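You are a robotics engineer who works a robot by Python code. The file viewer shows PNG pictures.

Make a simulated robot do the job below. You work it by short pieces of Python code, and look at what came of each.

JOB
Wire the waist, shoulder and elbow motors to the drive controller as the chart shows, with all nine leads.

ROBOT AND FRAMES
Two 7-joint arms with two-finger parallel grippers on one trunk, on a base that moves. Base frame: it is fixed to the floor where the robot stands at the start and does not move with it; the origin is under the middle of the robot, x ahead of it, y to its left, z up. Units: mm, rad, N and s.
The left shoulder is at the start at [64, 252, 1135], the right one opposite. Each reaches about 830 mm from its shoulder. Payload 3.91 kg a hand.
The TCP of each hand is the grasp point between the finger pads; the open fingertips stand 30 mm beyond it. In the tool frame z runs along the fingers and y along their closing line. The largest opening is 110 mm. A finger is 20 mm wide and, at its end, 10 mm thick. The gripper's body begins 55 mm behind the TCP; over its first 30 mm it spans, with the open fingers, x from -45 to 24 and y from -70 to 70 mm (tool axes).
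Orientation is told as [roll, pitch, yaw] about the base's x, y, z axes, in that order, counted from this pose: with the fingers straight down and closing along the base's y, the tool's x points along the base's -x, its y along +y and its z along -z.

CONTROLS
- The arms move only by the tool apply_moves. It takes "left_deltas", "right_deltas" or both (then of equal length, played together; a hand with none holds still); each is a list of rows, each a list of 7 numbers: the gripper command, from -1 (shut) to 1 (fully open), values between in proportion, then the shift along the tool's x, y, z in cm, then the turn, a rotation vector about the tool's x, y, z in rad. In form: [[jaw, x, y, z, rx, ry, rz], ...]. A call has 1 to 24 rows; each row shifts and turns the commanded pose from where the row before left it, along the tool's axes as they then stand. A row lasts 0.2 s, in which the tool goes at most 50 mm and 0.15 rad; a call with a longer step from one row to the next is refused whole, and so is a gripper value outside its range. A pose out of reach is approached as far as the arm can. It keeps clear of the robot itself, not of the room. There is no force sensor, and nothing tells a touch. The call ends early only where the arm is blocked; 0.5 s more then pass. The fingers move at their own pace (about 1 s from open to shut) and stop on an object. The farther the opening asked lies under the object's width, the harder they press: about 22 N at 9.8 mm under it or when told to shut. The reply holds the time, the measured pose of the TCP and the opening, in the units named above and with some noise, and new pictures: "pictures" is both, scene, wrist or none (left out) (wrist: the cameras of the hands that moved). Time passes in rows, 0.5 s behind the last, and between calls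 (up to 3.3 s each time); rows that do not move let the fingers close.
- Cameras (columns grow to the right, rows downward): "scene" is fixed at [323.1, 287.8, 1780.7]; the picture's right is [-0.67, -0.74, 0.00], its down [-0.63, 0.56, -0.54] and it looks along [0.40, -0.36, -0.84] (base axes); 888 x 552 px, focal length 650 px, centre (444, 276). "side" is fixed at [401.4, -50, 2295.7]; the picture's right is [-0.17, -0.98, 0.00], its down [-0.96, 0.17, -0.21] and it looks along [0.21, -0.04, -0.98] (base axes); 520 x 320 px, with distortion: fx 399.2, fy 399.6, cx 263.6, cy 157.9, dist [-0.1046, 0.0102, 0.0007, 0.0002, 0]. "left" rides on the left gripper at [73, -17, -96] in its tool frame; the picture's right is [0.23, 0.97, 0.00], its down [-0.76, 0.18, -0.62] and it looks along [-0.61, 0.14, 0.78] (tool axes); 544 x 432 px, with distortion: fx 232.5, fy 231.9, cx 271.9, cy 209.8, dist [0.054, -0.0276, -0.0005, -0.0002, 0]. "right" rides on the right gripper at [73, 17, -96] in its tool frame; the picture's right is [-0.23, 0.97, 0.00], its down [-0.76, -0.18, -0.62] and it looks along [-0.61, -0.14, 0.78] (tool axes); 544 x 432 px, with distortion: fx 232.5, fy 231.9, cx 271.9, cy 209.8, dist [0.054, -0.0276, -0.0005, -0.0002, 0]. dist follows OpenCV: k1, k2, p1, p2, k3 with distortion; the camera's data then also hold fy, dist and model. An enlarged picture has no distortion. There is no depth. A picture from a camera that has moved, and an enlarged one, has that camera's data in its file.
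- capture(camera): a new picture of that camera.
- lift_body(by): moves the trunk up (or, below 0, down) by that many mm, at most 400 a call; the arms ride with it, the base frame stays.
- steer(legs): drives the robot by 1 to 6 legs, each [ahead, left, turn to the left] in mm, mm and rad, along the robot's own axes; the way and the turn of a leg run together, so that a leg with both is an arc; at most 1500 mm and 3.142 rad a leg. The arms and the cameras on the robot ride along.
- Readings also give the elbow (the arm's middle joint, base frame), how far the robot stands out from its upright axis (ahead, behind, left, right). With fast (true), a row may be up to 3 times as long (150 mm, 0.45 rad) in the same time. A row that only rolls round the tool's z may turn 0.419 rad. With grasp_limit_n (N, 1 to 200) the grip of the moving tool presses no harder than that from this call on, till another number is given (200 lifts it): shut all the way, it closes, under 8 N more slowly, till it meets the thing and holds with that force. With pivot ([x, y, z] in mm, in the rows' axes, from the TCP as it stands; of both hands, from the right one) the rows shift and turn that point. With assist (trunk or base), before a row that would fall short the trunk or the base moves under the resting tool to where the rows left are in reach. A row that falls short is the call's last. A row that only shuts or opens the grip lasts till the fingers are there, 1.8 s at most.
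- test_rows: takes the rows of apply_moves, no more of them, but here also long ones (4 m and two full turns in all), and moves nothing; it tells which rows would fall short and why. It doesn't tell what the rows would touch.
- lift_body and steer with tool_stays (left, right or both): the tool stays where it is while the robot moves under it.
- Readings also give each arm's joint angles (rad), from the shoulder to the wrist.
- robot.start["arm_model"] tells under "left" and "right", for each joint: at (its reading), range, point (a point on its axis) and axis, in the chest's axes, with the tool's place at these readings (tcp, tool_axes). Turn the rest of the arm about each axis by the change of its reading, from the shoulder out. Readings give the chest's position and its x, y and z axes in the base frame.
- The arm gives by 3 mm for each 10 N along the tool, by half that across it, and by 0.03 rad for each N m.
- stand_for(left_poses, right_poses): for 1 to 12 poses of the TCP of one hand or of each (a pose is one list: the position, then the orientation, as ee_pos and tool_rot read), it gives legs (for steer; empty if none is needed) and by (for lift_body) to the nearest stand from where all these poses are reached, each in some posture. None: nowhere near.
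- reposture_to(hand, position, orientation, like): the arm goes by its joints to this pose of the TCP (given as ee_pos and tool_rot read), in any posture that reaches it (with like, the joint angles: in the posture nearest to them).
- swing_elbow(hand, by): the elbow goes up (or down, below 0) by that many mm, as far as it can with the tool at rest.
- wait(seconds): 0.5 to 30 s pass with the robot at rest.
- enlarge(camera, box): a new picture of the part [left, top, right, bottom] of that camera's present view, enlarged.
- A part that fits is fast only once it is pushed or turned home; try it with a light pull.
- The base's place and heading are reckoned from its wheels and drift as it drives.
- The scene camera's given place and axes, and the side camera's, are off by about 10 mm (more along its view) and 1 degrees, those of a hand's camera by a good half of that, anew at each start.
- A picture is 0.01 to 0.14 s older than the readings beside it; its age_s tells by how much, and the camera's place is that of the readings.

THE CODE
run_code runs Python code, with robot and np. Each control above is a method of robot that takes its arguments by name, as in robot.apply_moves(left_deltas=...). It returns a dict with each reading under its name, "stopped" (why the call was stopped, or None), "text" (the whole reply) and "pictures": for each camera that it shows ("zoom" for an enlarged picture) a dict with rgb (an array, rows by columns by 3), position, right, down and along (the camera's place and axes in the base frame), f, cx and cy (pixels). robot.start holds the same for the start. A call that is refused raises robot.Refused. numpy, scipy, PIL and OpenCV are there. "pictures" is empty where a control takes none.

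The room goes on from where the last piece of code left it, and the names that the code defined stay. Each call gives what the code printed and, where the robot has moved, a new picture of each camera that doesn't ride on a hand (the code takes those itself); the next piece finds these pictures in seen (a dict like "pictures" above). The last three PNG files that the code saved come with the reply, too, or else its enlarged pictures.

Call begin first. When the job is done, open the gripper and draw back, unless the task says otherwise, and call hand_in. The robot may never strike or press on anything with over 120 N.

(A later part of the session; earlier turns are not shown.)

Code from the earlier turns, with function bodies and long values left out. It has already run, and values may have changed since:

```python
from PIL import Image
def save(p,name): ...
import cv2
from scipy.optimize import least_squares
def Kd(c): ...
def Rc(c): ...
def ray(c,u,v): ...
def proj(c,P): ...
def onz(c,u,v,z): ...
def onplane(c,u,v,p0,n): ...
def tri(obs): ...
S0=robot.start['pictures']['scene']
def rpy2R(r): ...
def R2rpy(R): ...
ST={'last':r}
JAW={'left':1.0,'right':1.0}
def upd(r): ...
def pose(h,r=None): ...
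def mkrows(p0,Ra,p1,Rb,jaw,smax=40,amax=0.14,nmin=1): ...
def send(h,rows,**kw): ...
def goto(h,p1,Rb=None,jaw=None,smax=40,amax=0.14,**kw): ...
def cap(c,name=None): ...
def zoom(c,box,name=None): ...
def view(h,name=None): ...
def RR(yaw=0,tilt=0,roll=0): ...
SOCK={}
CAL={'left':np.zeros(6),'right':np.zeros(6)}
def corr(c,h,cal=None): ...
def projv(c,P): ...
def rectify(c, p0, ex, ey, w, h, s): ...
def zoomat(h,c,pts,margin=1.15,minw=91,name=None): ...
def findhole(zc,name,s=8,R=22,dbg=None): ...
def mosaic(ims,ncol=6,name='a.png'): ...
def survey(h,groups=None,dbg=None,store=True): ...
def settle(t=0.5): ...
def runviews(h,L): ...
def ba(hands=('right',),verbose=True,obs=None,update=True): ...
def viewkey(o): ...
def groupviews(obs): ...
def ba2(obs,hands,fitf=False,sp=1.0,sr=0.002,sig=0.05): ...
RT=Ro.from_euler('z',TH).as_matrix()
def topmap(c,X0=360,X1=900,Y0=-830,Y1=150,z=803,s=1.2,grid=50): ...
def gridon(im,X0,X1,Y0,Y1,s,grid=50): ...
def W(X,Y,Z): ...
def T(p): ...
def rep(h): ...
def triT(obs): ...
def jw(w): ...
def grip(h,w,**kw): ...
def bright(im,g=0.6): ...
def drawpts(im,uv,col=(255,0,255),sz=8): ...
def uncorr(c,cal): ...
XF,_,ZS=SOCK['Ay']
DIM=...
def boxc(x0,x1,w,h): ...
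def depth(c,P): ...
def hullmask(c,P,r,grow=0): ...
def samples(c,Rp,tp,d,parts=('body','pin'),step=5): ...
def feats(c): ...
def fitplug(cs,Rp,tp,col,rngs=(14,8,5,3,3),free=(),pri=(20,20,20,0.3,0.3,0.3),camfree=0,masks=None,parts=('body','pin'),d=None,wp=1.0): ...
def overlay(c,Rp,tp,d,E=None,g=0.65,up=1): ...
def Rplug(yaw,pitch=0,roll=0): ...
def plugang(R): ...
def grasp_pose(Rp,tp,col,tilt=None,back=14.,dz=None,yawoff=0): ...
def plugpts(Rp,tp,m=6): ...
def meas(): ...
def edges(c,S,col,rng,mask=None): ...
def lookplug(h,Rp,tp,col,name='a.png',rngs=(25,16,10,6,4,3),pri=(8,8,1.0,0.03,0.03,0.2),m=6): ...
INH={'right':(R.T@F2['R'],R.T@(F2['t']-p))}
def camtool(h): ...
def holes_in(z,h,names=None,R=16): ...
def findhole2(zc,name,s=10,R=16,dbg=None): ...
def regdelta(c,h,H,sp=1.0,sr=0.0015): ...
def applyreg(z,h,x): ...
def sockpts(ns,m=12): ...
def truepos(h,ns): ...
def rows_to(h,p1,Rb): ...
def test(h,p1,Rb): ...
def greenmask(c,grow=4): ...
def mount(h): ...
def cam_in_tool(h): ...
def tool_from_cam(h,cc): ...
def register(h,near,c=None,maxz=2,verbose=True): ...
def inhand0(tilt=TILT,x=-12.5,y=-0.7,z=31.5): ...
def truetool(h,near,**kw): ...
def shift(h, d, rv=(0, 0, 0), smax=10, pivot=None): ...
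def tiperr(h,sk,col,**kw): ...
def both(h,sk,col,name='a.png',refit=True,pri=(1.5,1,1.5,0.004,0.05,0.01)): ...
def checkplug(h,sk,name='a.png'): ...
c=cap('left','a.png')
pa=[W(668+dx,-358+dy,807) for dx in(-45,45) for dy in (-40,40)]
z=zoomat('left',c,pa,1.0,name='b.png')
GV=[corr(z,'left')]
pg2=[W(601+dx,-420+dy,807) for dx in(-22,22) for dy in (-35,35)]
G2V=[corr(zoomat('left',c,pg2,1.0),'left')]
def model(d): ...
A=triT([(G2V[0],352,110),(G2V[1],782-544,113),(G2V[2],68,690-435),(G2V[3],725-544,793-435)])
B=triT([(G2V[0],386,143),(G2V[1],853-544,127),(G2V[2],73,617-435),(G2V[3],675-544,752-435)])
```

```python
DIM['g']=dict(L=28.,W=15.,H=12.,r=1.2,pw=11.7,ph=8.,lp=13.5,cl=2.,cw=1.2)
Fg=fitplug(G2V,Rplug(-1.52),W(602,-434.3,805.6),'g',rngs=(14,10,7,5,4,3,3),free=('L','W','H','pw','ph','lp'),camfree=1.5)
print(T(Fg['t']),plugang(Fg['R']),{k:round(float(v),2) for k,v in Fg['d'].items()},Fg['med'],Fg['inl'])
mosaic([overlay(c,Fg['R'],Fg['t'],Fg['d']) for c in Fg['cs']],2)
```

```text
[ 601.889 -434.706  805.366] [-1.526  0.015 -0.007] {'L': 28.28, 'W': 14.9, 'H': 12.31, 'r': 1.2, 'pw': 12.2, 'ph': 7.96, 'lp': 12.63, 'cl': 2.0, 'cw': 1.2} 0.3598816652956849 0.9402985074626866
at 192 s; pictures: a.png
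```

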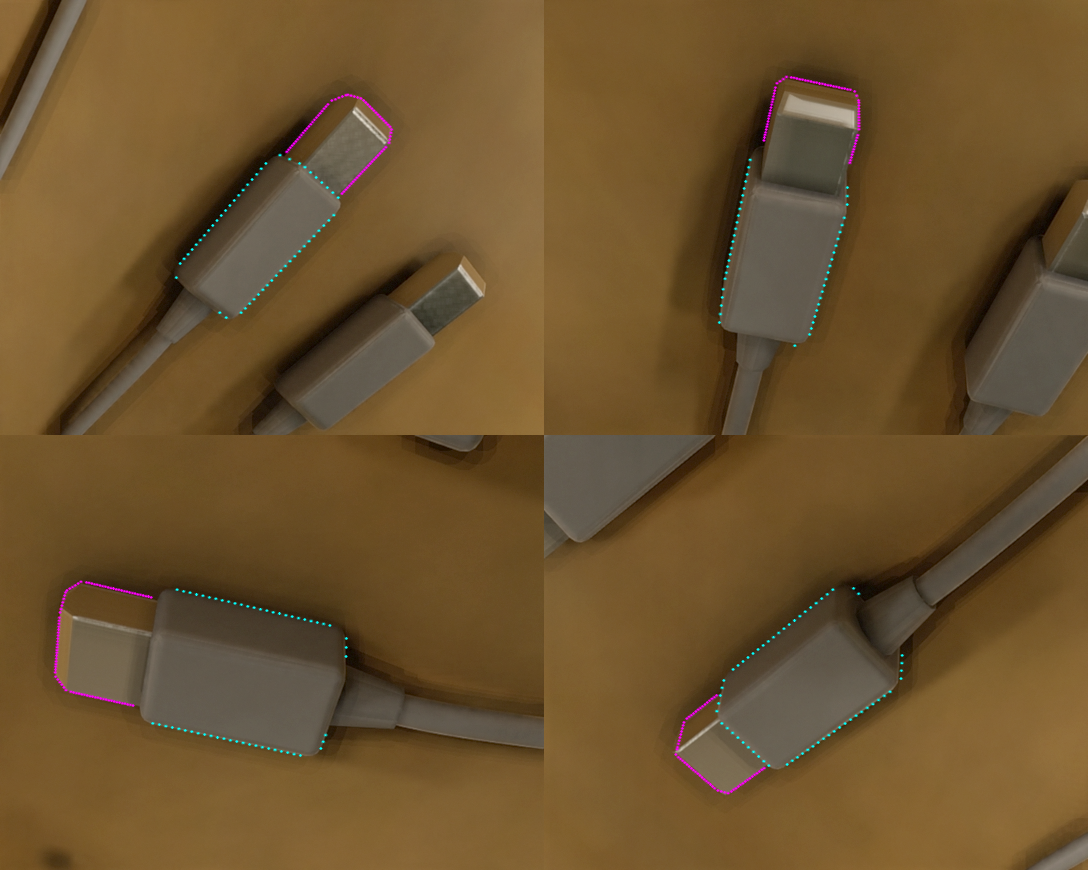

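```python
DIM['g']={k:float(v) for k,v in Fg['d'].items()}
ZP=806.0
def guess(c,front,rear,z=ZP+6):
    a=onz(c,*front,z);b=onz(c,*rear,z); d=T(a)-T(b); a[2]=ZP
    return Rplug(np.arctan2(d[1],d[0])),a
def fit1(z,Rp,tp,col,rngs=(12,8,5,3,3),pri=(6,6,1.0,0.03,0.03,0.2)):
    f=fitplug([z],Rp,tp,col,rngs=rngs,pri=pri); print('plug',T(f['t']).round(1),plugang(f['R']),round(f['med'],2),round(f['inl'],2)); return f
fa=fit1(GV[0],*guess(GV[0],(238,257),(240,150)),'g',rngs=(6,4,3)); fb=fit1(GV[0],*guess(GV[0],(285,324),(328,238)),'g',rngs=(6,4,3))
def footprint(c,f,back=14,w=24,off=0,size=140,s=4,im=None,cen=None,col=(0,255,0)):
    cen=f['t'] if cen is None else cen
    if im is None:
        im,_=rectify(c,np.r_[cen[:2],ZP],-RT[:,1],-RT[:,0],size,size,s); im=bright(im).copy()
    for sg in (1,-1):
        P=np.array([f['t']+f['R']@[-back+x,off+sg*(w/2+y),0] for x,y in[(-10.5,0),(10.5,0),(10.5,10),(-10.5,10)]])
        q=np.c_[-(P-cen)@RT[:,1],-(P-cen)@RT[:,0]]*s+size*s/2
        cv2.polylines(im,[q.round().astype(np.int32)],True,col)
    return im
im=footprint(GV[0],fa,w=22); im=footprint(GV[0],fb,w=22,im=im,cen=fa['t'],col=(0,200,255))
mosaic([im,overlay(GV[0],fa['R'],fa['t'],fa['d']),overlay(GV[0],fb['R'],fb['t'],fb['d'])],3)
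```

```text
plug [ 675.2 -355.5  806.3] [2.137 0.002 0.001] 0.3 0.93
plug [ 652.1 -347.   805.9] [1.695 0.001 0.005] 0.26 0.89
at 192 s; pictures: a.png
```

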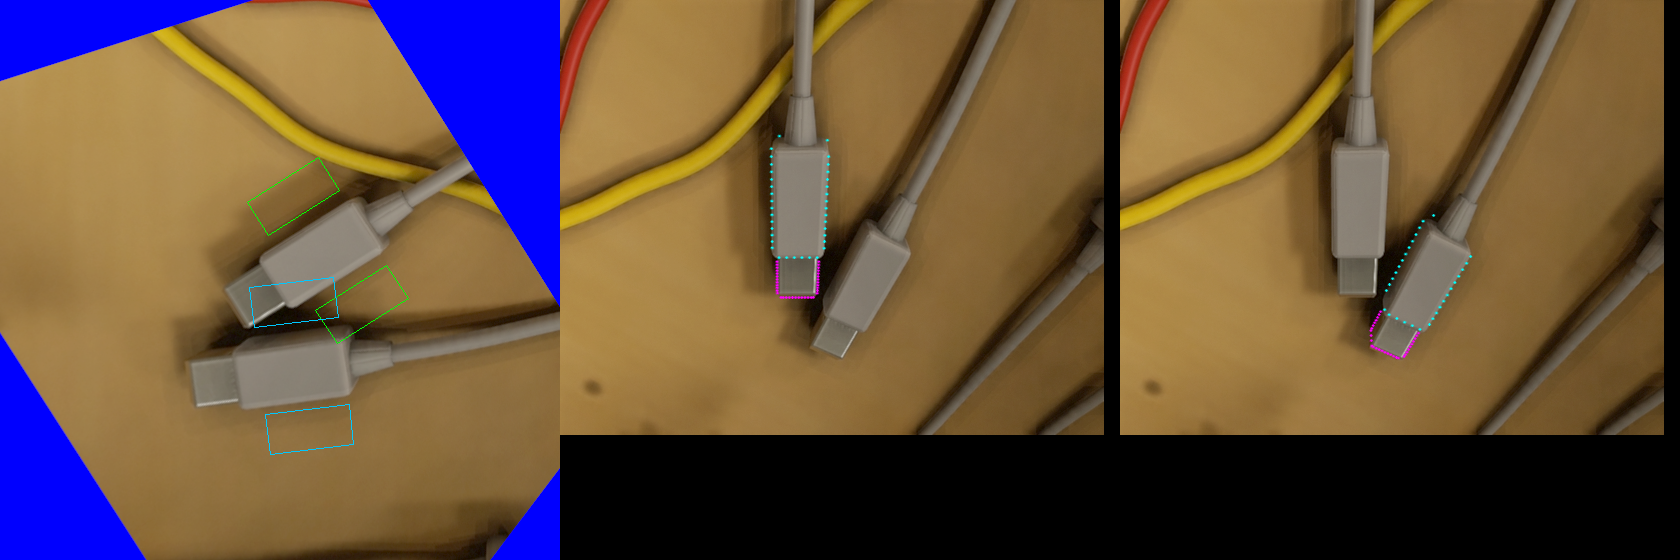

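```python
def relgo(h,pt,Rt,p1,R1,smax=10,amax=0.1):
    return send(h,mkrows(pt,Rt,np.array(p1,float),R1,JAW[h],smax,amax))
def seeplug(h,Rp,tp,col,rngs=(22,14,9,5,3,3),pri=(8,8,1.0,0.03,0.03,0.2),m=6,parts=('body','pin')):
    c=cap(h); zc=corr(zoomat(h,c,plugpts(Rp,tp,m),1.0),h)
    f=fitplug([zc],Rp,tp,col,rngs=rngs,pri=pri,masks=[greenmask(zc,2)],parts=parts)
    f['pt'],f['Rt']=tool_from_cam(h,zc); f['im']=overlay(zc,f['R'],f['t'],f['d'])
    print('plug',T(f['t']).round(1),plugang(f['R']),round(f['med'],2),round(f['inl'],2),f['n'])
    return f
def flat(f): 
    t=f['t'].copy(); return Rplug(plugang(f['R'])[0]),t
def hover(h,Rp,tp,col,w=28,back=14,tilt=None,up=(45,18)):
    pg,Rg=grasp_pose(Rp,tp,col,tilt,back); ims=[]
    goto(h,pg+[0,0,up[0]],Rg,jaw=jw(max(w,30))); settle()
    f=seeplug(h,Rp,tp,col); ims.append(f['im'])
    pg,Rg=grasp_pose(*flat(f),col,tilt,back)
    relgo(h,f['pt'],f['Rt'],pg+[0,0,up[1]],Rg); settle()
    f=seeplug(h,*flat(f),col,rngs=(16,10,6,3,3)); ims.append(f['im'])
    mosaic(ims,2); rep(h)
    return f
goto('left',W(660,-360,930),RR(0.6,0.2)); goto('left',W(690,-375,930),RR(2.137,0.3))
f=hover('left',fa['R'],fa['t'],'g',back=15)
```

```text
plug [ 674.6 -352.   805.9] [ 2.133  0.027 -0.005] 0.16 0.97 150
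plug [ 675.1 -353.5  805.6] [2.132 0.007 0.012] 0.17 0.87 165
left T [ 686.8 -373.3  851.2] roll,tilt,yaw [0.001 0.296 2.133] w 30.7 [1.95, -0.115, -1.806, 1.023, -1.482, 1.627, 0.143] t 199.9
at 200 s; pictures: scene, side, a.png
```

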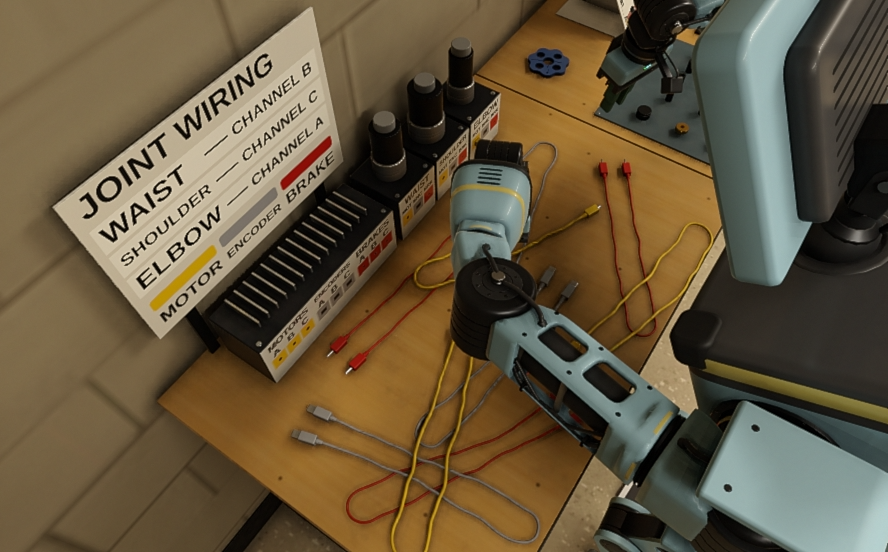

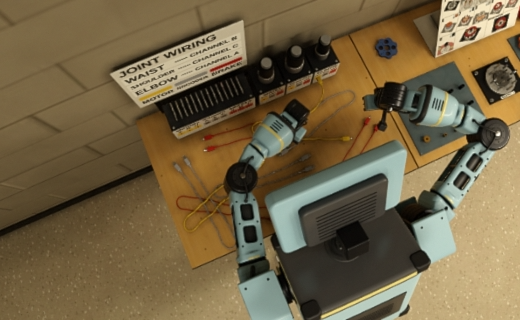

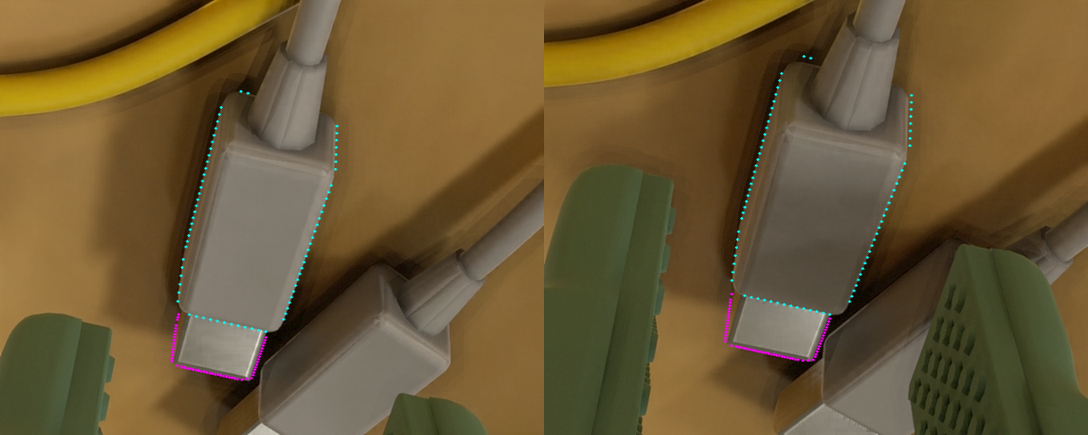

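```python
def calfixed(c,pts):
    P=np.array([W(*p[0]) for p in pts]); uv=np.array([p[1] for p in pts],float)
    def res(x): return np.r_[(projv(corr(c,None,x),P)-uv).ravel(),x[:3]/20,x[3:]/0.03]
    s=least_squares(res,np.zeros(6),x_scale='jac'); print(s.x[:3],np.degrees(s.x[3:]),np.abs(s.fun[:-6]).max()); return s.x
def zs(u,v,f,cx,cy): return ((u+0.5-cx)/f*649.6+444,(v+0.5-cy)/f*649.6+276)
A_=(1629.9,780.2,266.0);B_=(1559.0,477.6,614.4);C_=(1792.9,123.8,403.0);E_=(3774.5,-84.8,209.2)
pts=[(SOCK['Ay'],zs(369,474,*A_)),(SOCK['Cy'],zs(438,398,*A_)),(SOCK['Cg'],zs(542,285,*A_)),(SOCK['Cr'],zs(637,178,*A_)),(SOCK['Wy'],zs(391,472,*B_)),(SOCK['Sr'],zs(522,326,*B_)),(SOCK['Er'],zs(597,244,*B_)),
 ((655.1,-623,812),zs(483,169,*C_)),((601.3,-420.7,812),zs(512,215,*E_)),((682.7,-367.3,812),zs(191,212,*E_)),((653.8,-360.9,812),zs(262,275,*E_))]
CAL['scene']=calfixed(S0,pts)
SC=corr(S0,'scene')
im=gridon(topmap(SC,z=808),360,900,-830,150,1.2); Image.fromarray(im).save('a.png')
pl={'R1a':(338,343),'R1b':(359,360),'R2a':(603,168),'R2b':(627,168),'Y2a':(571,349),'Y2b':(598,358),'R3a':(557,393),'R3b':(575,416),'G3a':(321,412),'G3b':(306,436),'Y3a':(458,328),'Y3b':(474,330),'Y1b':(592,210),'G2b':(569,292)}
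for k,(u,v) in pl.items(): print(k,T(onz(SC,u+.5,v+.5,810)).round(0))
```

```text
[ -6.926 -11.802  10.975] [ 0.267 -0.388 -0.163] 0.7766713053767944
R1a [ 823. -113.  810.]
R1b [ 775. -108.  810.]
R2a [ 635. -709.  810.]
R2b [ 596. -736.  810.]
Y2a [ 498. -321.  810.]
Y2b [ 454. -331.  810.]
R3a [ 479. -240.  810.]
R3b [ 438. -222.  810.]
G3a [769.  -4. 810.]
G3b [763.  38. 810.]
Y3a [ 674. -249.  810.]
Y3b [ 650. -261.  810.]
Y1b [ 604. -602.  810.]
G2b [ 553. -417.  810.]
at 200 s; pictures: a.png
```

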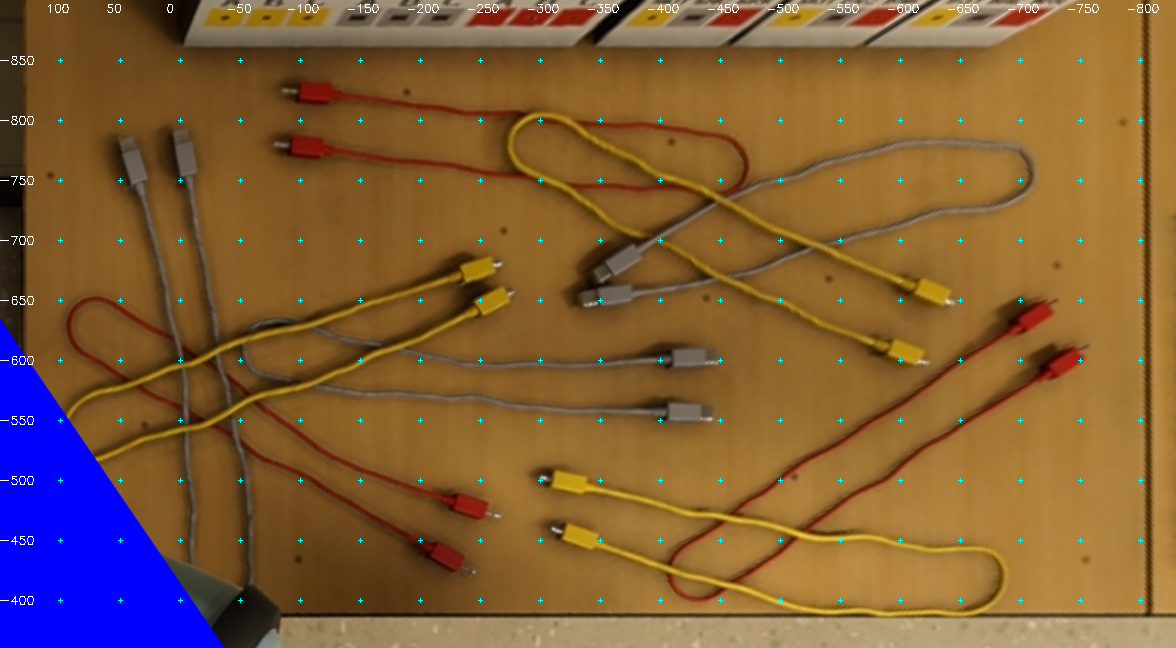

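```python
def grab(h,f,col,w=24,back=14,tilt=None,lift=25,name='b.png'):
    grip(h,w)
    Rp,tp=flat(f); pg,Rg=grasp_pose(Rp,tp,col,tilt,back)
    relgo(h,f['pt'],f['Rt'],pg,Rg,smax=6); settle(); 
    c=cap(h); z0=corr(zoomat(h,c,plugpts(Rp,tp,6),1.0),h)
    wd=grip(h,0); settle(); rep(h)
    z1=corr(zoomat(h,cap(h),plugpts(Rp,tp,6),1.0),h)
    INH[h]=(Rg.T@Rp,Rg.T@(tp-pg))
    if lift: shift(h,[0,0,lift],smax=10)
    pt,Rt=tool_from_cam(h,z1)
    mosaic([bright(z0['rgb']),overlay(z1,Rt@INH[h][0],pt+Rt@INH[h][1],DIM[col])],2,name)
    return wd
def carry(h,X,Y,Z,yaw,smax=25,amax=0.12):
    Rp=Rplug(yaw); Ri,ti=INH[h]; R=Rp@Ri.T
    return goto(h,W(X,Y,Z)-R@ti,R,smax=smax,amax=amax)
wd=grab('left',f,'g',w=19.5,back=15,lift=18)
if 12<wd<16:
    carry('left',729,-395,824,1.3,smax=10); settle(); rep('left')
    cap('left','c.png')
```

```text
left T [ 689.1 -374.6  834.2] roll,tilt,yaw [-0.001  0.306  2.133] w 14.0 [1.918, -0.138, -1.824, 0.972, -1.496, 1.613, 0.122] t 202.9
left T [ 723.2 -418.2  852. ] roll,tilt,yaw [-0.003  0.298  1.301] w 14.0 [1.909, -0.286, -1.775, 0.813, -1.74, 1.592, -0.702] t 206.6
at 207 s; pictures: scene, side, b.png, c.png
```

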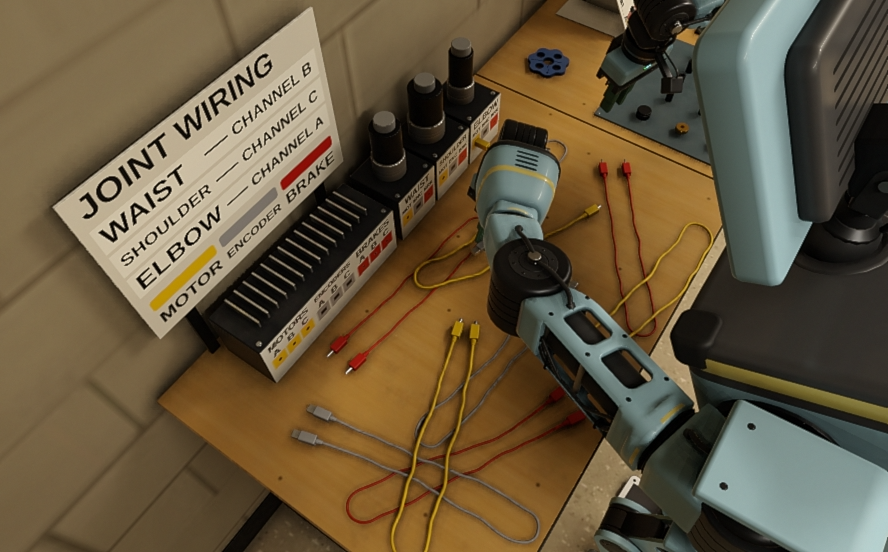

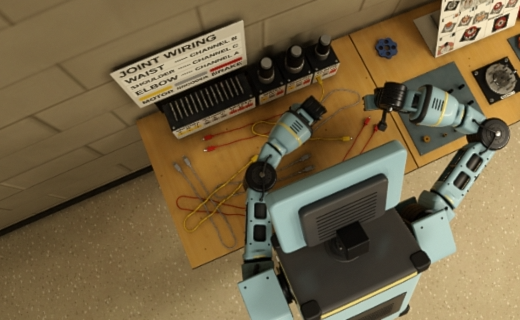

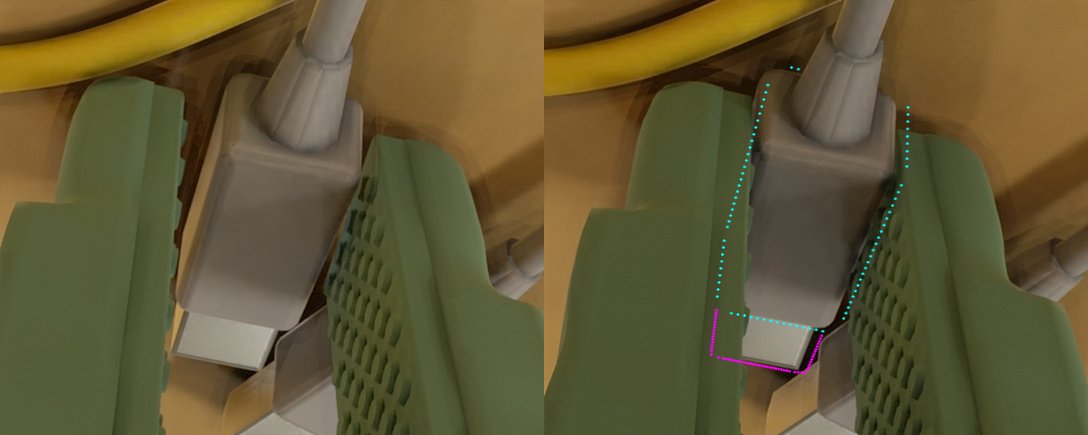

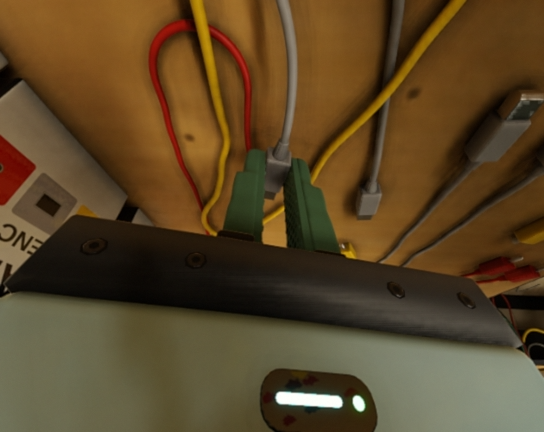

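```python
def putdown(h,X,Y,yaw,w=22,up=50):
    carry(h,X,Y,ZP+6,yaw,smax=10); carry(h,X,Y,ZP+0.8,yaw,smax=4); settle(); grip(h,w); settle(); shift(h,[0,0,up],smax=20)
putdown('left',724,-400,1.3)
cap('left','b.png')
goto('left',W(770,-130,930),RR(1.45,0.3),jaw=jw(40)); settle(); rep('left')
c=cap('left','c.png')
```

```text
left T [ 771.3 -130.1  930.9] roll,tilt,yaw [0.002 0.296 1.446] w 39.8 [2.004, 0.492, -1.611, 1.389, -1.794, 1.726, -0.794] t 213.8
at 214 s; pictures: scene, side, b.png, c.png
```

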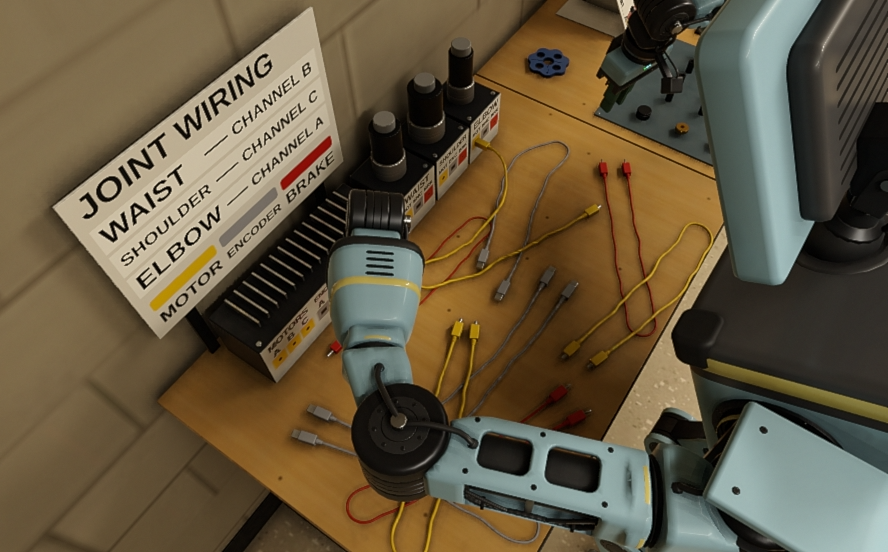

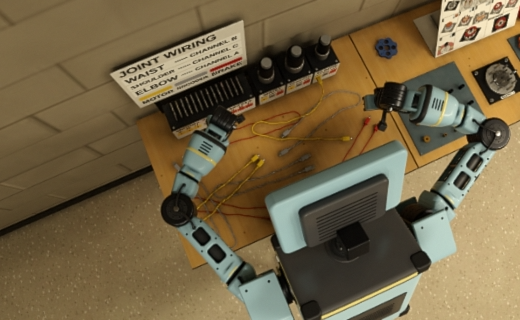

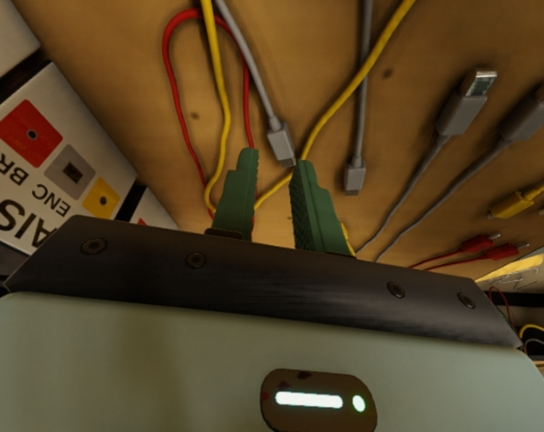

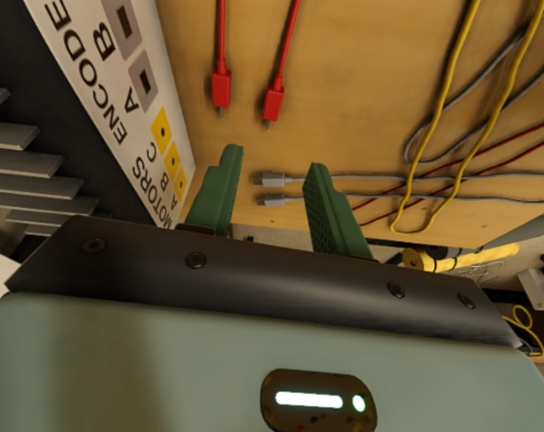

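```python
pr=[W(776+dx,-102+dy,807) for dx in(-18,18) for dy in (-32,32)]
RV=[corr(zoomat('left',c,pr,1.0),'left')]
for (X,Y,Z,yaw,tilt) in [(770,-60,890,1.45,0.0),(765,-105,875,0.0,0.3),(770,-110,880,2.6,0.1)]:
    goto('left',W(X,Y,max(Z,900)),RR(yaw,tilt)); goto('left',W(X,Y,Z),RR(yaw,tilt)); settle(); rep('left')
    RV.append(corr(zoomat('left',cap('left'),pr,1.0),'left'))
DIM['r']=dict(L=28.,W=15.,H=12.,r=1.2,a=1.75,lp=14.)
Fr=fitplug(RV,Rplug(1.47),W(777.5,-94,806),'r',rngs=(22,16,12,8,5,4,3,3),free=('L','W','H','a','lp'),camfree=1.5)
print(T(Fr['t']),plugang(Fr['R']),{k:round(float(v),2) for k,v in Fr['d'].items()},Fr['med'],Fr['inl'])
mosaic([overlay(c,Fr['R'],Fr['t'],Fr['d']) for c in Fr['cs']],2)
```

```text
left T [769.9 -60.8 890.7] roll,tilt,yaw [0.006 0.002 1.451] w 39.8 [1.88, 0.721, -1.508, 1.381, -1.674, 1.517, -1.018] t 215.8
left T [ 766.3 -103.2  874.4] roll,tilt,yaw [ 0.002  0.3   -0.005] w 39.8 [1.873, 0.771, -1.602, 1.67, -1.948, 1.267, -2.168] t 219.7
left T [ 771.1 -109.5  881.2] roll,tilt,yaw [-0.008  0.102  2.595] w 39.8 [1.794, 0.557, -1.382, 1.283, -1.772, 1.676, 0.175] t 224.9
[779.344 -89.638 805.95 ] [ 1.459 -0.    -0.045] {'L': 33.02, 'W': 14.63, 'H': 12.4, 'r': 1.2, 'a': 1.8, 'lp': 13.37} 0.27707489240973393 0.8252427184466019
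at 225 s; pictures: scene, side, a.png
```

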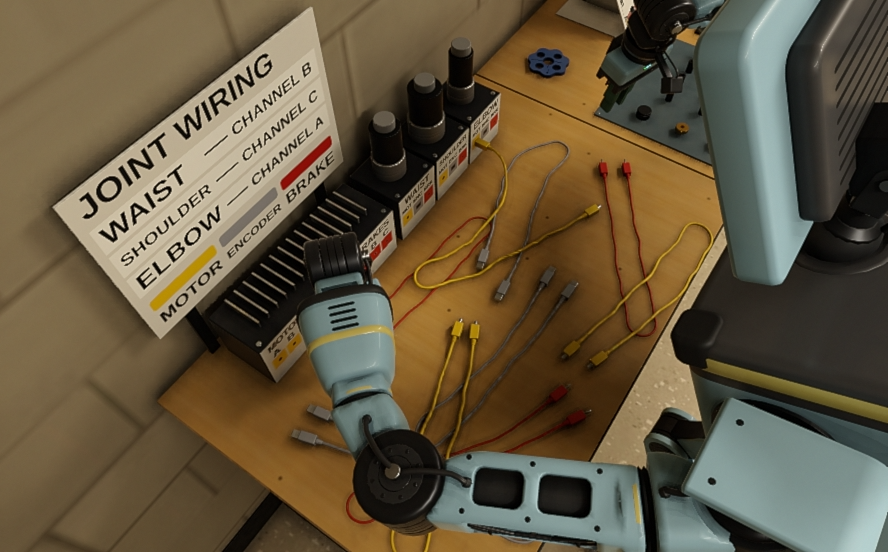

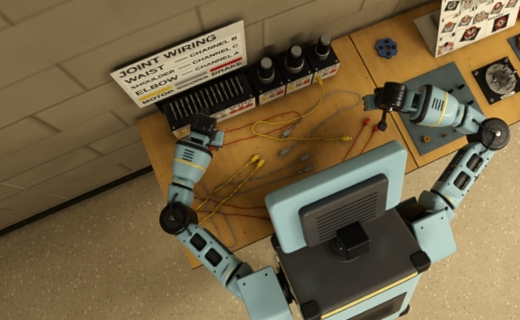

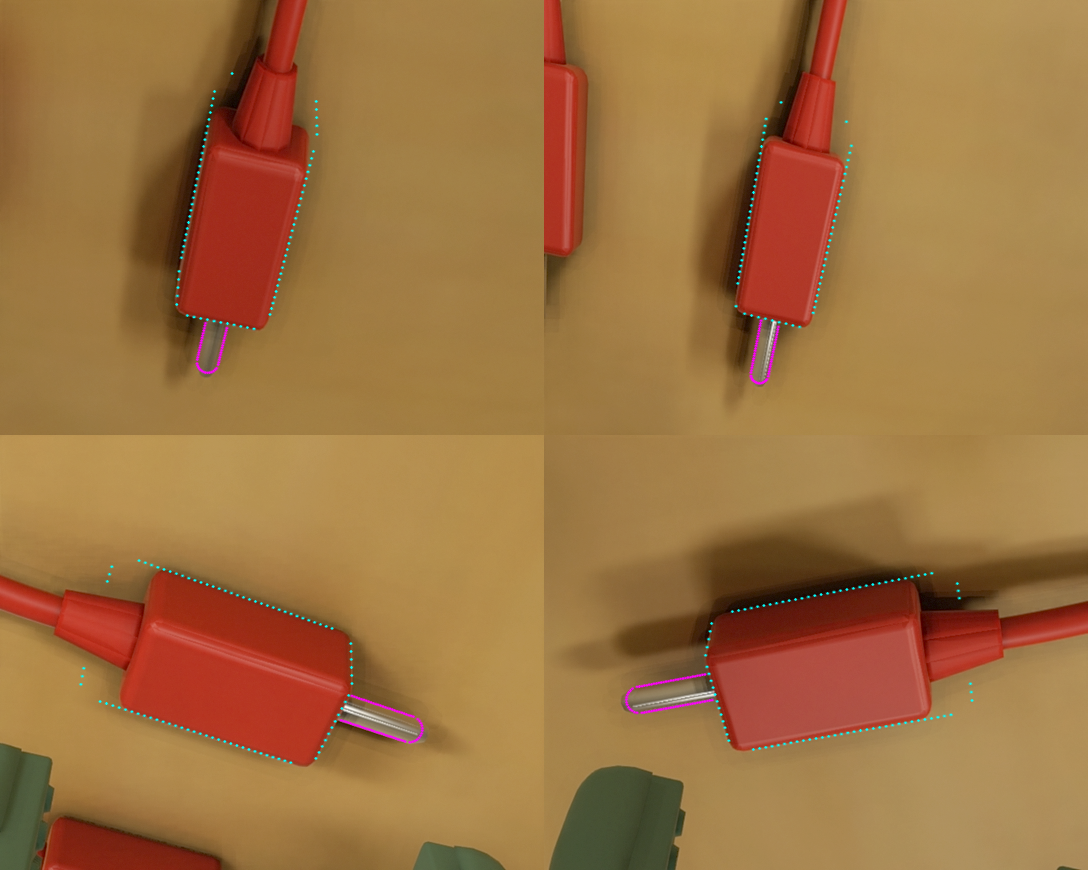

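```python
DIM['r']=dict(L=27.8,W=14.7,H=12.2,r=1.2,a=1.8,lp=13.5)
Fr=fitplug(RV,Fr['R'],Fr['t'],'r',rngs=(5,4,3,3),free=('L','W','H','a','lp'),camfree=1.5)
print({k:round(float(v),2) for k,v in Fr['d'].items()},Fr['med'],Fr['inl']); DIM['r']={k:float(v) for k,v in Fr['d'].items()}
goto('left',W(772,-115,900),RR(1.46,0.3))
f=hover('left',Rplug(1.459),Fr['t'],'r')
wd=grab('left',f,'r',lift=15)
if 12<wd<16:
    carry('left',692,-95,821,1.8,smax=12); putdown('left',692,-95,1.8); rep('left')
```

```text
{'L': 28.01, 'W': 14.51, 'H': 13.06, 'r': 1.2, 'a': 1.73, 'lp': 14.28} 0.38693597570613036 0.8542713567839196
plug [778.5 -89.2 805.4] [ 1.467  0.014 -0.025] 0.35 0.9 147
plug [779.5 -88.4 806.4] [ 1.465 -0.006 -0.027] 0.34 0.95 146
left T [ 776.8 -115.1  850.8] roll,tilt,yaw [0.001 0.299 1.47 ] w 30.0 [1.834, 0.487, -1.574, 1.307, -1.934, 1.635, -0.817] t 229.9
left T [ 777.7 -112.7  832.1] roll,tilt,yaw [0.008 0.305 1.461] w 14.1 [1.808, 0.475, -1.59, 1.279, -1.953, 1.607, -0.831] t 233.1
left T [ 699.2 -116.9  883.4] roll,tilt,yaw [0.  0.3 1.8] w 22.1 [1.824, 0.62, -1.501, 1.641, -1.838, 1.815, -0.319] t 239.8
at 240 s; pictures: scene, side, a.png, b.png
```

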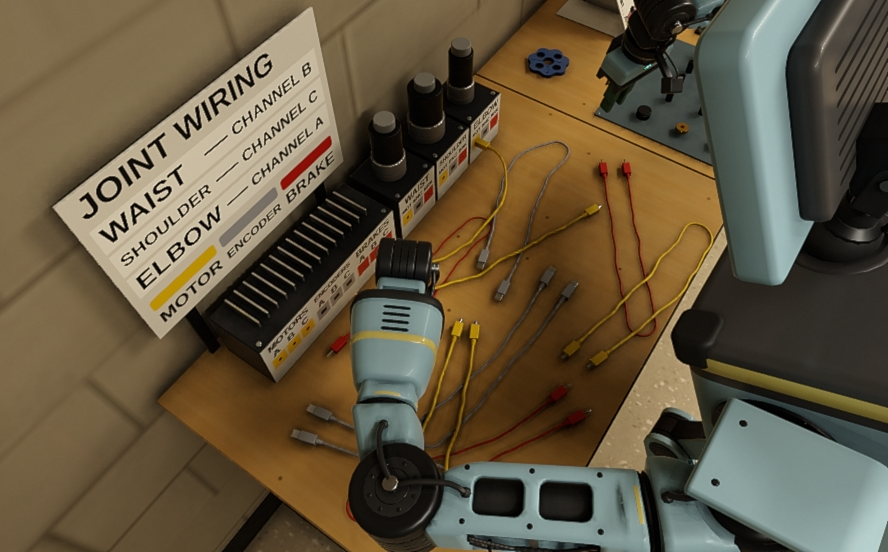

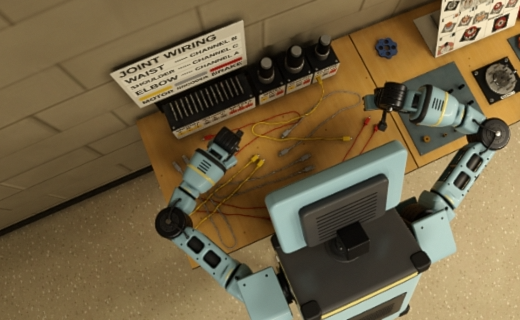

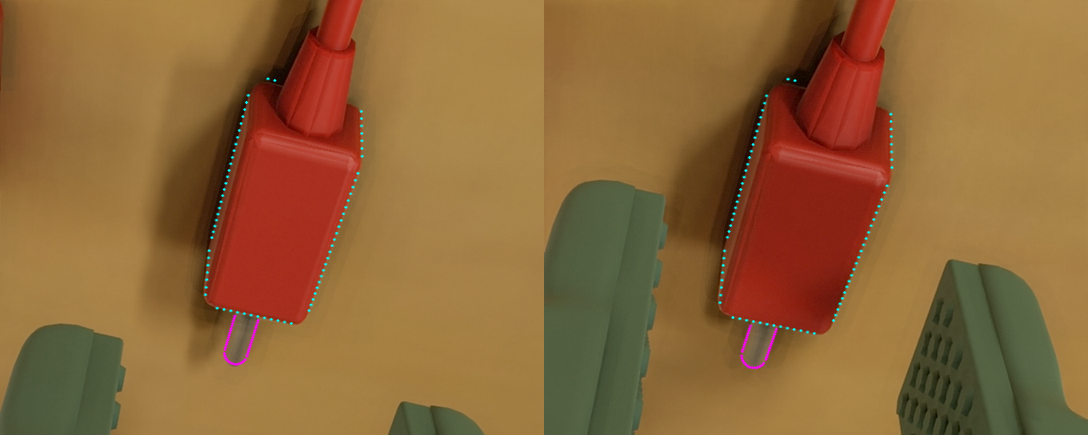

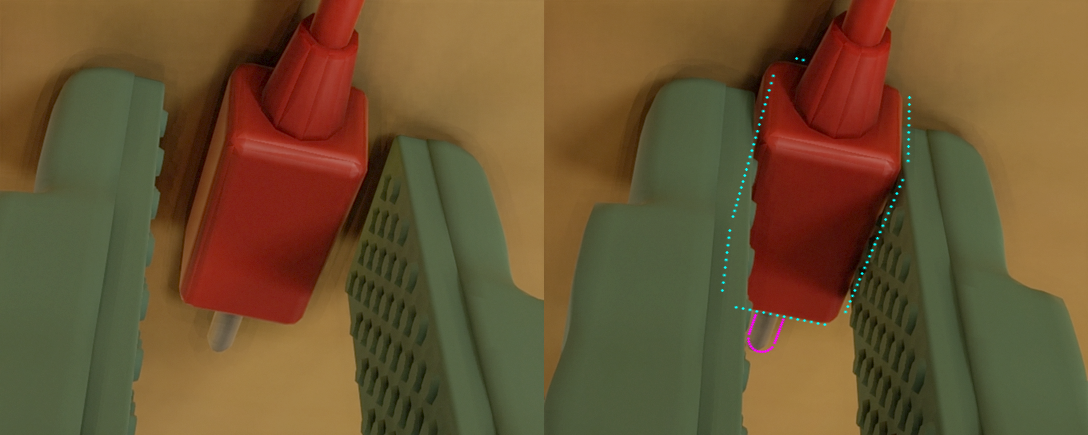

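```python
DIM['r'].update(H=12.2,W=14.7,lp=14.0,a=1.75)
def tipgo(h,X,Y,Z,R,**kw): return goto(h,W(X,Y,Z)-R@[0,0,30],R,**kw)
Rk=RR(0,0.45)
goto('left',W(740,-117,900),RR(0.6,0.3),jaw=jw(22))
tipgo('left',830,-117,850,Rk); settle()
f=seeplug('left',Rplug(1.47),W(825,-99,806),'r')
c,x,H=register('left',W(850,-117,806))
pt,Rt=tool_from_cam('left',applyreg(c,'left',x)); print(T(pt+Rt@[0,0,30]), T(f['t']+x[:3]))
mosaic([f['im'],bright(c['rgb'])],2)
```

```text
plug [823.8 -98.3 805.7] [ 1.514 -0.016  0.004] 0.24 0.91 176
left reg ['Bg', 'Ay'] [ 0.59  0.88 -0.31] 0.0
[ 830.513 -115.705  850.002] [824.384 -97.401 805.362]
at 244 s; pictures: scene, side, a.png
```

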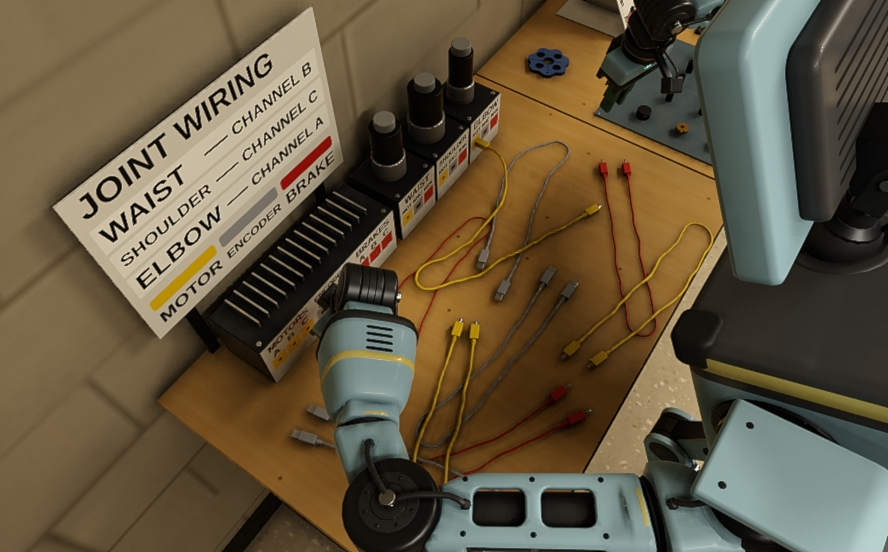

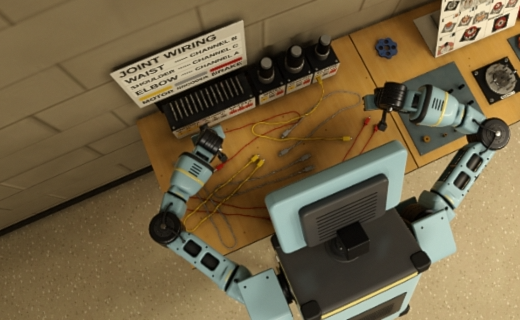

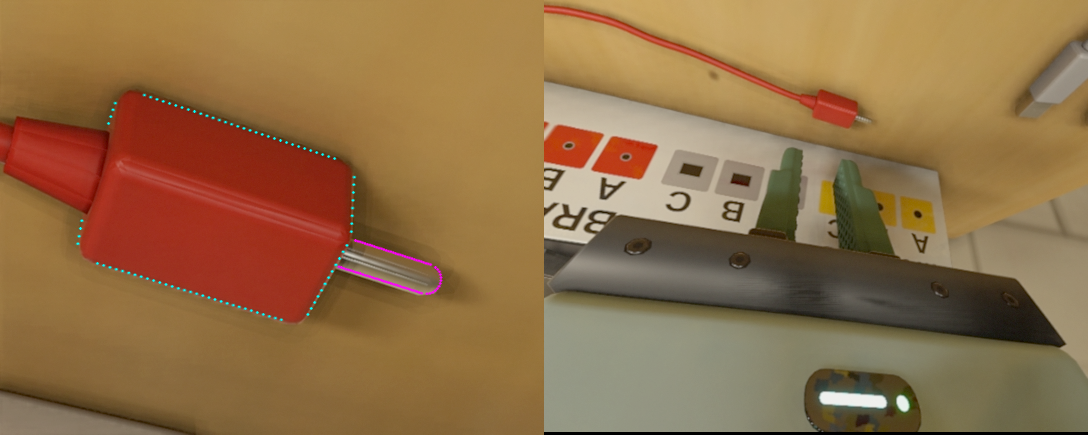

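```python
grip('left',14)
shift('left',[18.5,-1.5,-22],smax=10); settle(); print(T(pose('left')[0]+pose('left')[1]@[0,0,30]))
shift('left',[0,0,-21],smax=5); settle(); print(T(pose('left')[0]+pose('left')[1]@[0,0,30]))
i1=cap('left')['rgb']
shift('left',[-100,0,0],smax=8); settle()
i2=cap('left')['rgb']
shift('left',[10,0,0]); shift('left',[0,0,60],smax=20)
goto('left',W(600,-30,1050),RR(0,0.2)); mosaic([i1,i2],2); rep('left')
```

```text
[ 848.32  -118.512  826.774]
[ 848.522 -119.548  808.7  ]
left T [ 599.4  -31.  1049.3] roll,tilt,yaw [-0.005  0.199  0.001] w 13.8 [2.192, 1.227, -1.424, 2.227, -1.513, 1.665, -2.124] t 255.0
at 255 s; pictures: scene, side, a.png
```

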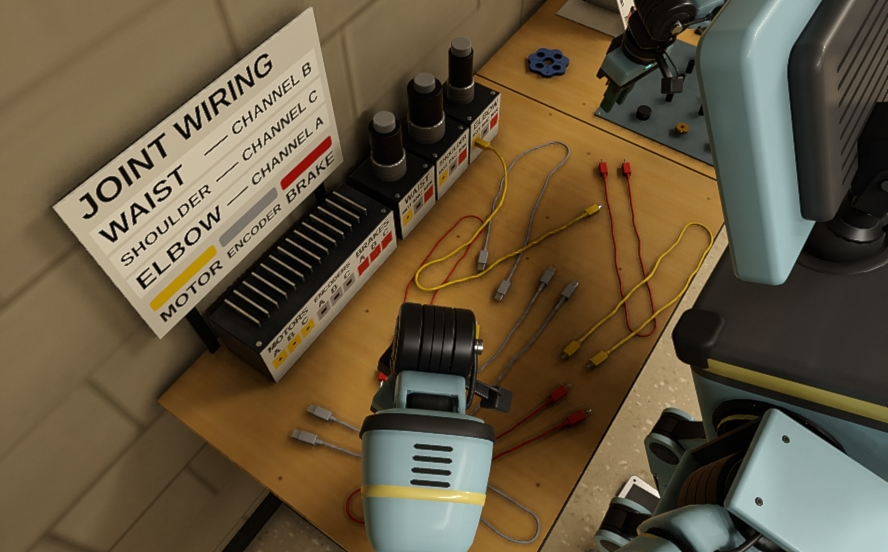

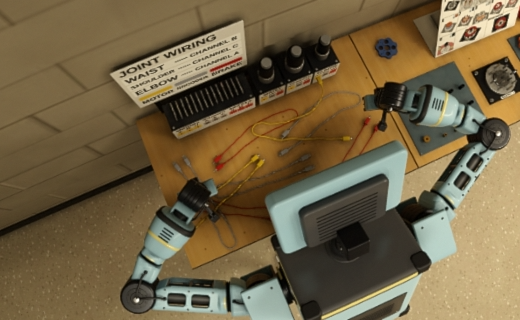

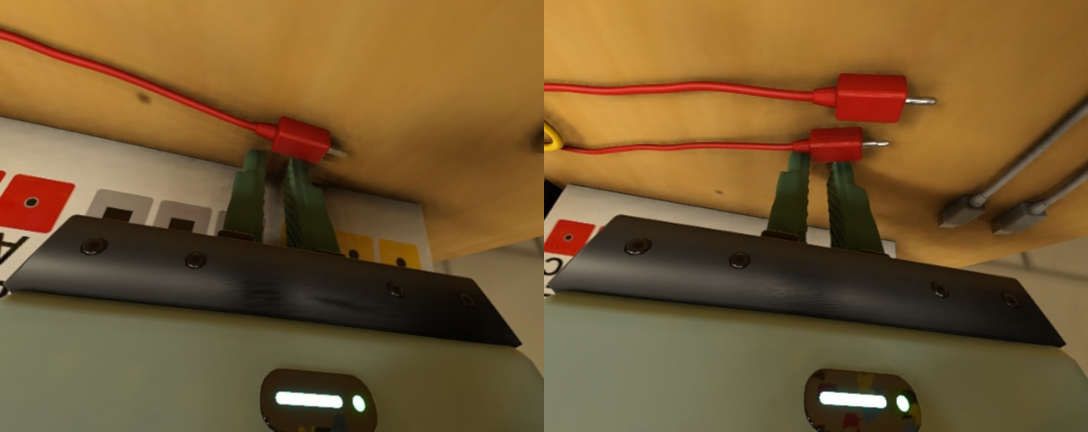

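```python
def pathrows(h,way,smax=150,amax=0.45):
    p0,Ra=pose(h); rows=[]
    for p1,Rb in way:
        rows+=mkrows(p0,Ra,np.array(p1,float),Rb,JAW[h],smax,amax); p0,Ra=np.array(p1,float),Rb
    return rows
def testpath(h,way):
    rows=pathrows(h,way,400,1.2); return robot.test_rows(**{h+'_deltas':rows})['text']
print(testpath('left',[(W(600,-300,980),RR(1.5,0.3)),(W(600,-450,950),RR(3.0,0.3)),(W(607,-592,900),RR(4.4,0.3)),(W(607,-592,834),RR(4.4,0.3))]))
print(testpath('left',[(W(600,-200,980),RR(1.5,0.3)),(W(600,-300,950),RR(3.0,0.3)),(W(607,-400,900),RR(4.4,0.3)),(W(607,-400,834),RR(4.4,0.3))]))
print(testpath('left',[(W(600,-200,980),RR(1.5,0.3)),(W(600,-250,950),RR(3.0,0.3)),(W(607,-300,900),RR(4.4,0.3)),(W(607,-300,834),RR(4.4,0.3))]))
print(ST['last']['robot x, y, heading'])
```

```text
left hand would fall short: row 6, 7 (row 6: the arm would meet the robot's body; short by 35.0 mm and 0.332 rad; no clear posture reaches the last pose from here; it does with the base 0.0 mm ahead and -100.0 to the left; it does with the tool turned by [-0.017, -0.244, 0.07] rad about the base axes; with assist the robot looks for a place from which the rows are in reach)
every row is in reach
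every row is in reach
[254.6, -287.8, 0.227]
at 255 s; pictures: scene, side
```

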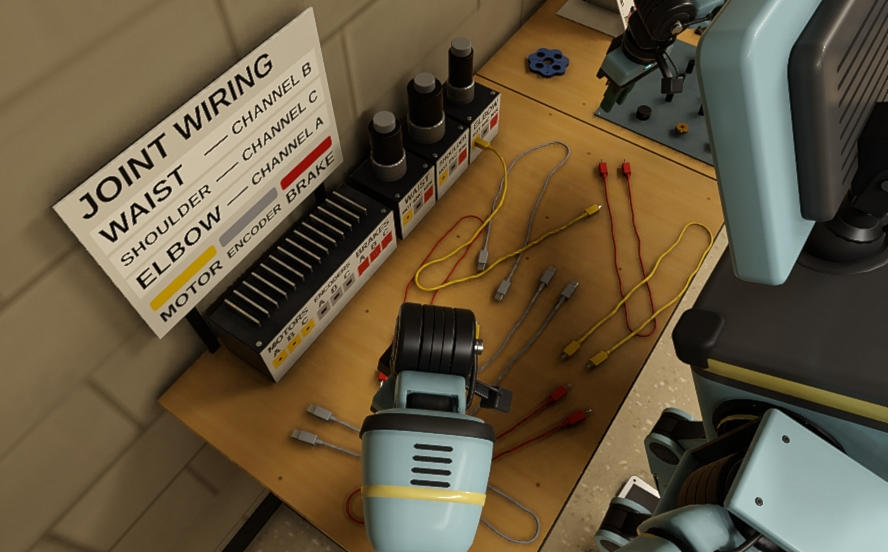

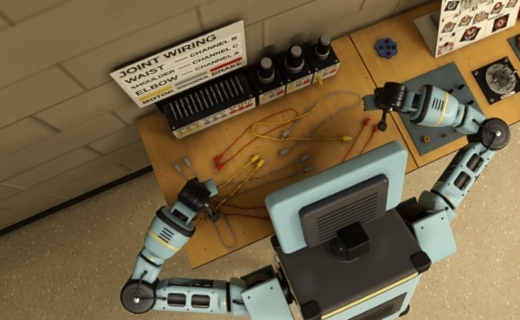

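```python
TEX={}
def takeref(h,Y,key):
    goto(h,W(700,Y+(10 if h=='left' else -10),925),RR(0,0.7),jaw=1.0); settle()
    c,x,H=register(h,W(XF,Y,870),maxz=3)
    z=applyreg(zoomat(h,c,[W(XF,Y+dy,zz) for dy in(-58,58) for zz in(828,915)],1.0),h,x)
    im,P=rectify(z,W(XF,Y,870),-RT[:,1],np.array([0,0,-1.]),116,90,5)
    TEX[key]=(Y,im)
goto('left',W(660,-60,980),RR(0,0.6))
for k in ('By','Bg','Br'): takeref('left',SOCK[k][1],k)
goto('left',W(600,-30,1050),RR(0,0.2))
goto('right',W(660,-630,990),RR(0,0.6))
for k in ('Eg','Sg','Wg'): takeref('right',SOCK[k][1],k)
goto('right',W(600,-660,1050),RR(0,0.2))
mosaic([v[1] for v in TEX.values()],3)
```

```text
left reg ['By', 'Cy', 'Ay', 'Ag', 'Cg', 'Ar', 'Br', 'Cr'] [ 0.85  0.98 -0.13] 0.04
left reg ['Bg', 'Ag', 'Cg', 'Cy', 'Ar', 'By', 'Ay', 'Cr'] [-0.42  1.01 -0.92] 0.14
left reg ['Br', 'Cr', 'Ar', 'Cg', 'Wr', 'Bg', 'By'] [-0.1   0.48 -0.57] 0.05
right reg ['Eg', 'Er', 'Sr', 'Sy', 'Wr', 'Wg'] [ 0.54 -1.09 -0.34] 0.13
right reg ['Sg', 'Sy', 'Sr', 'Wr', 'Wy', 'Eg'] [-0.63  0.34 -0.29] 0.02
right reg ['Wg', 'Wy', 'Wr', 'Sy', 'Ar', 'Sg'] [-0.66 -0.73 -0.38] 0.05
at 271 s; pictures: scene, side, a.png
```

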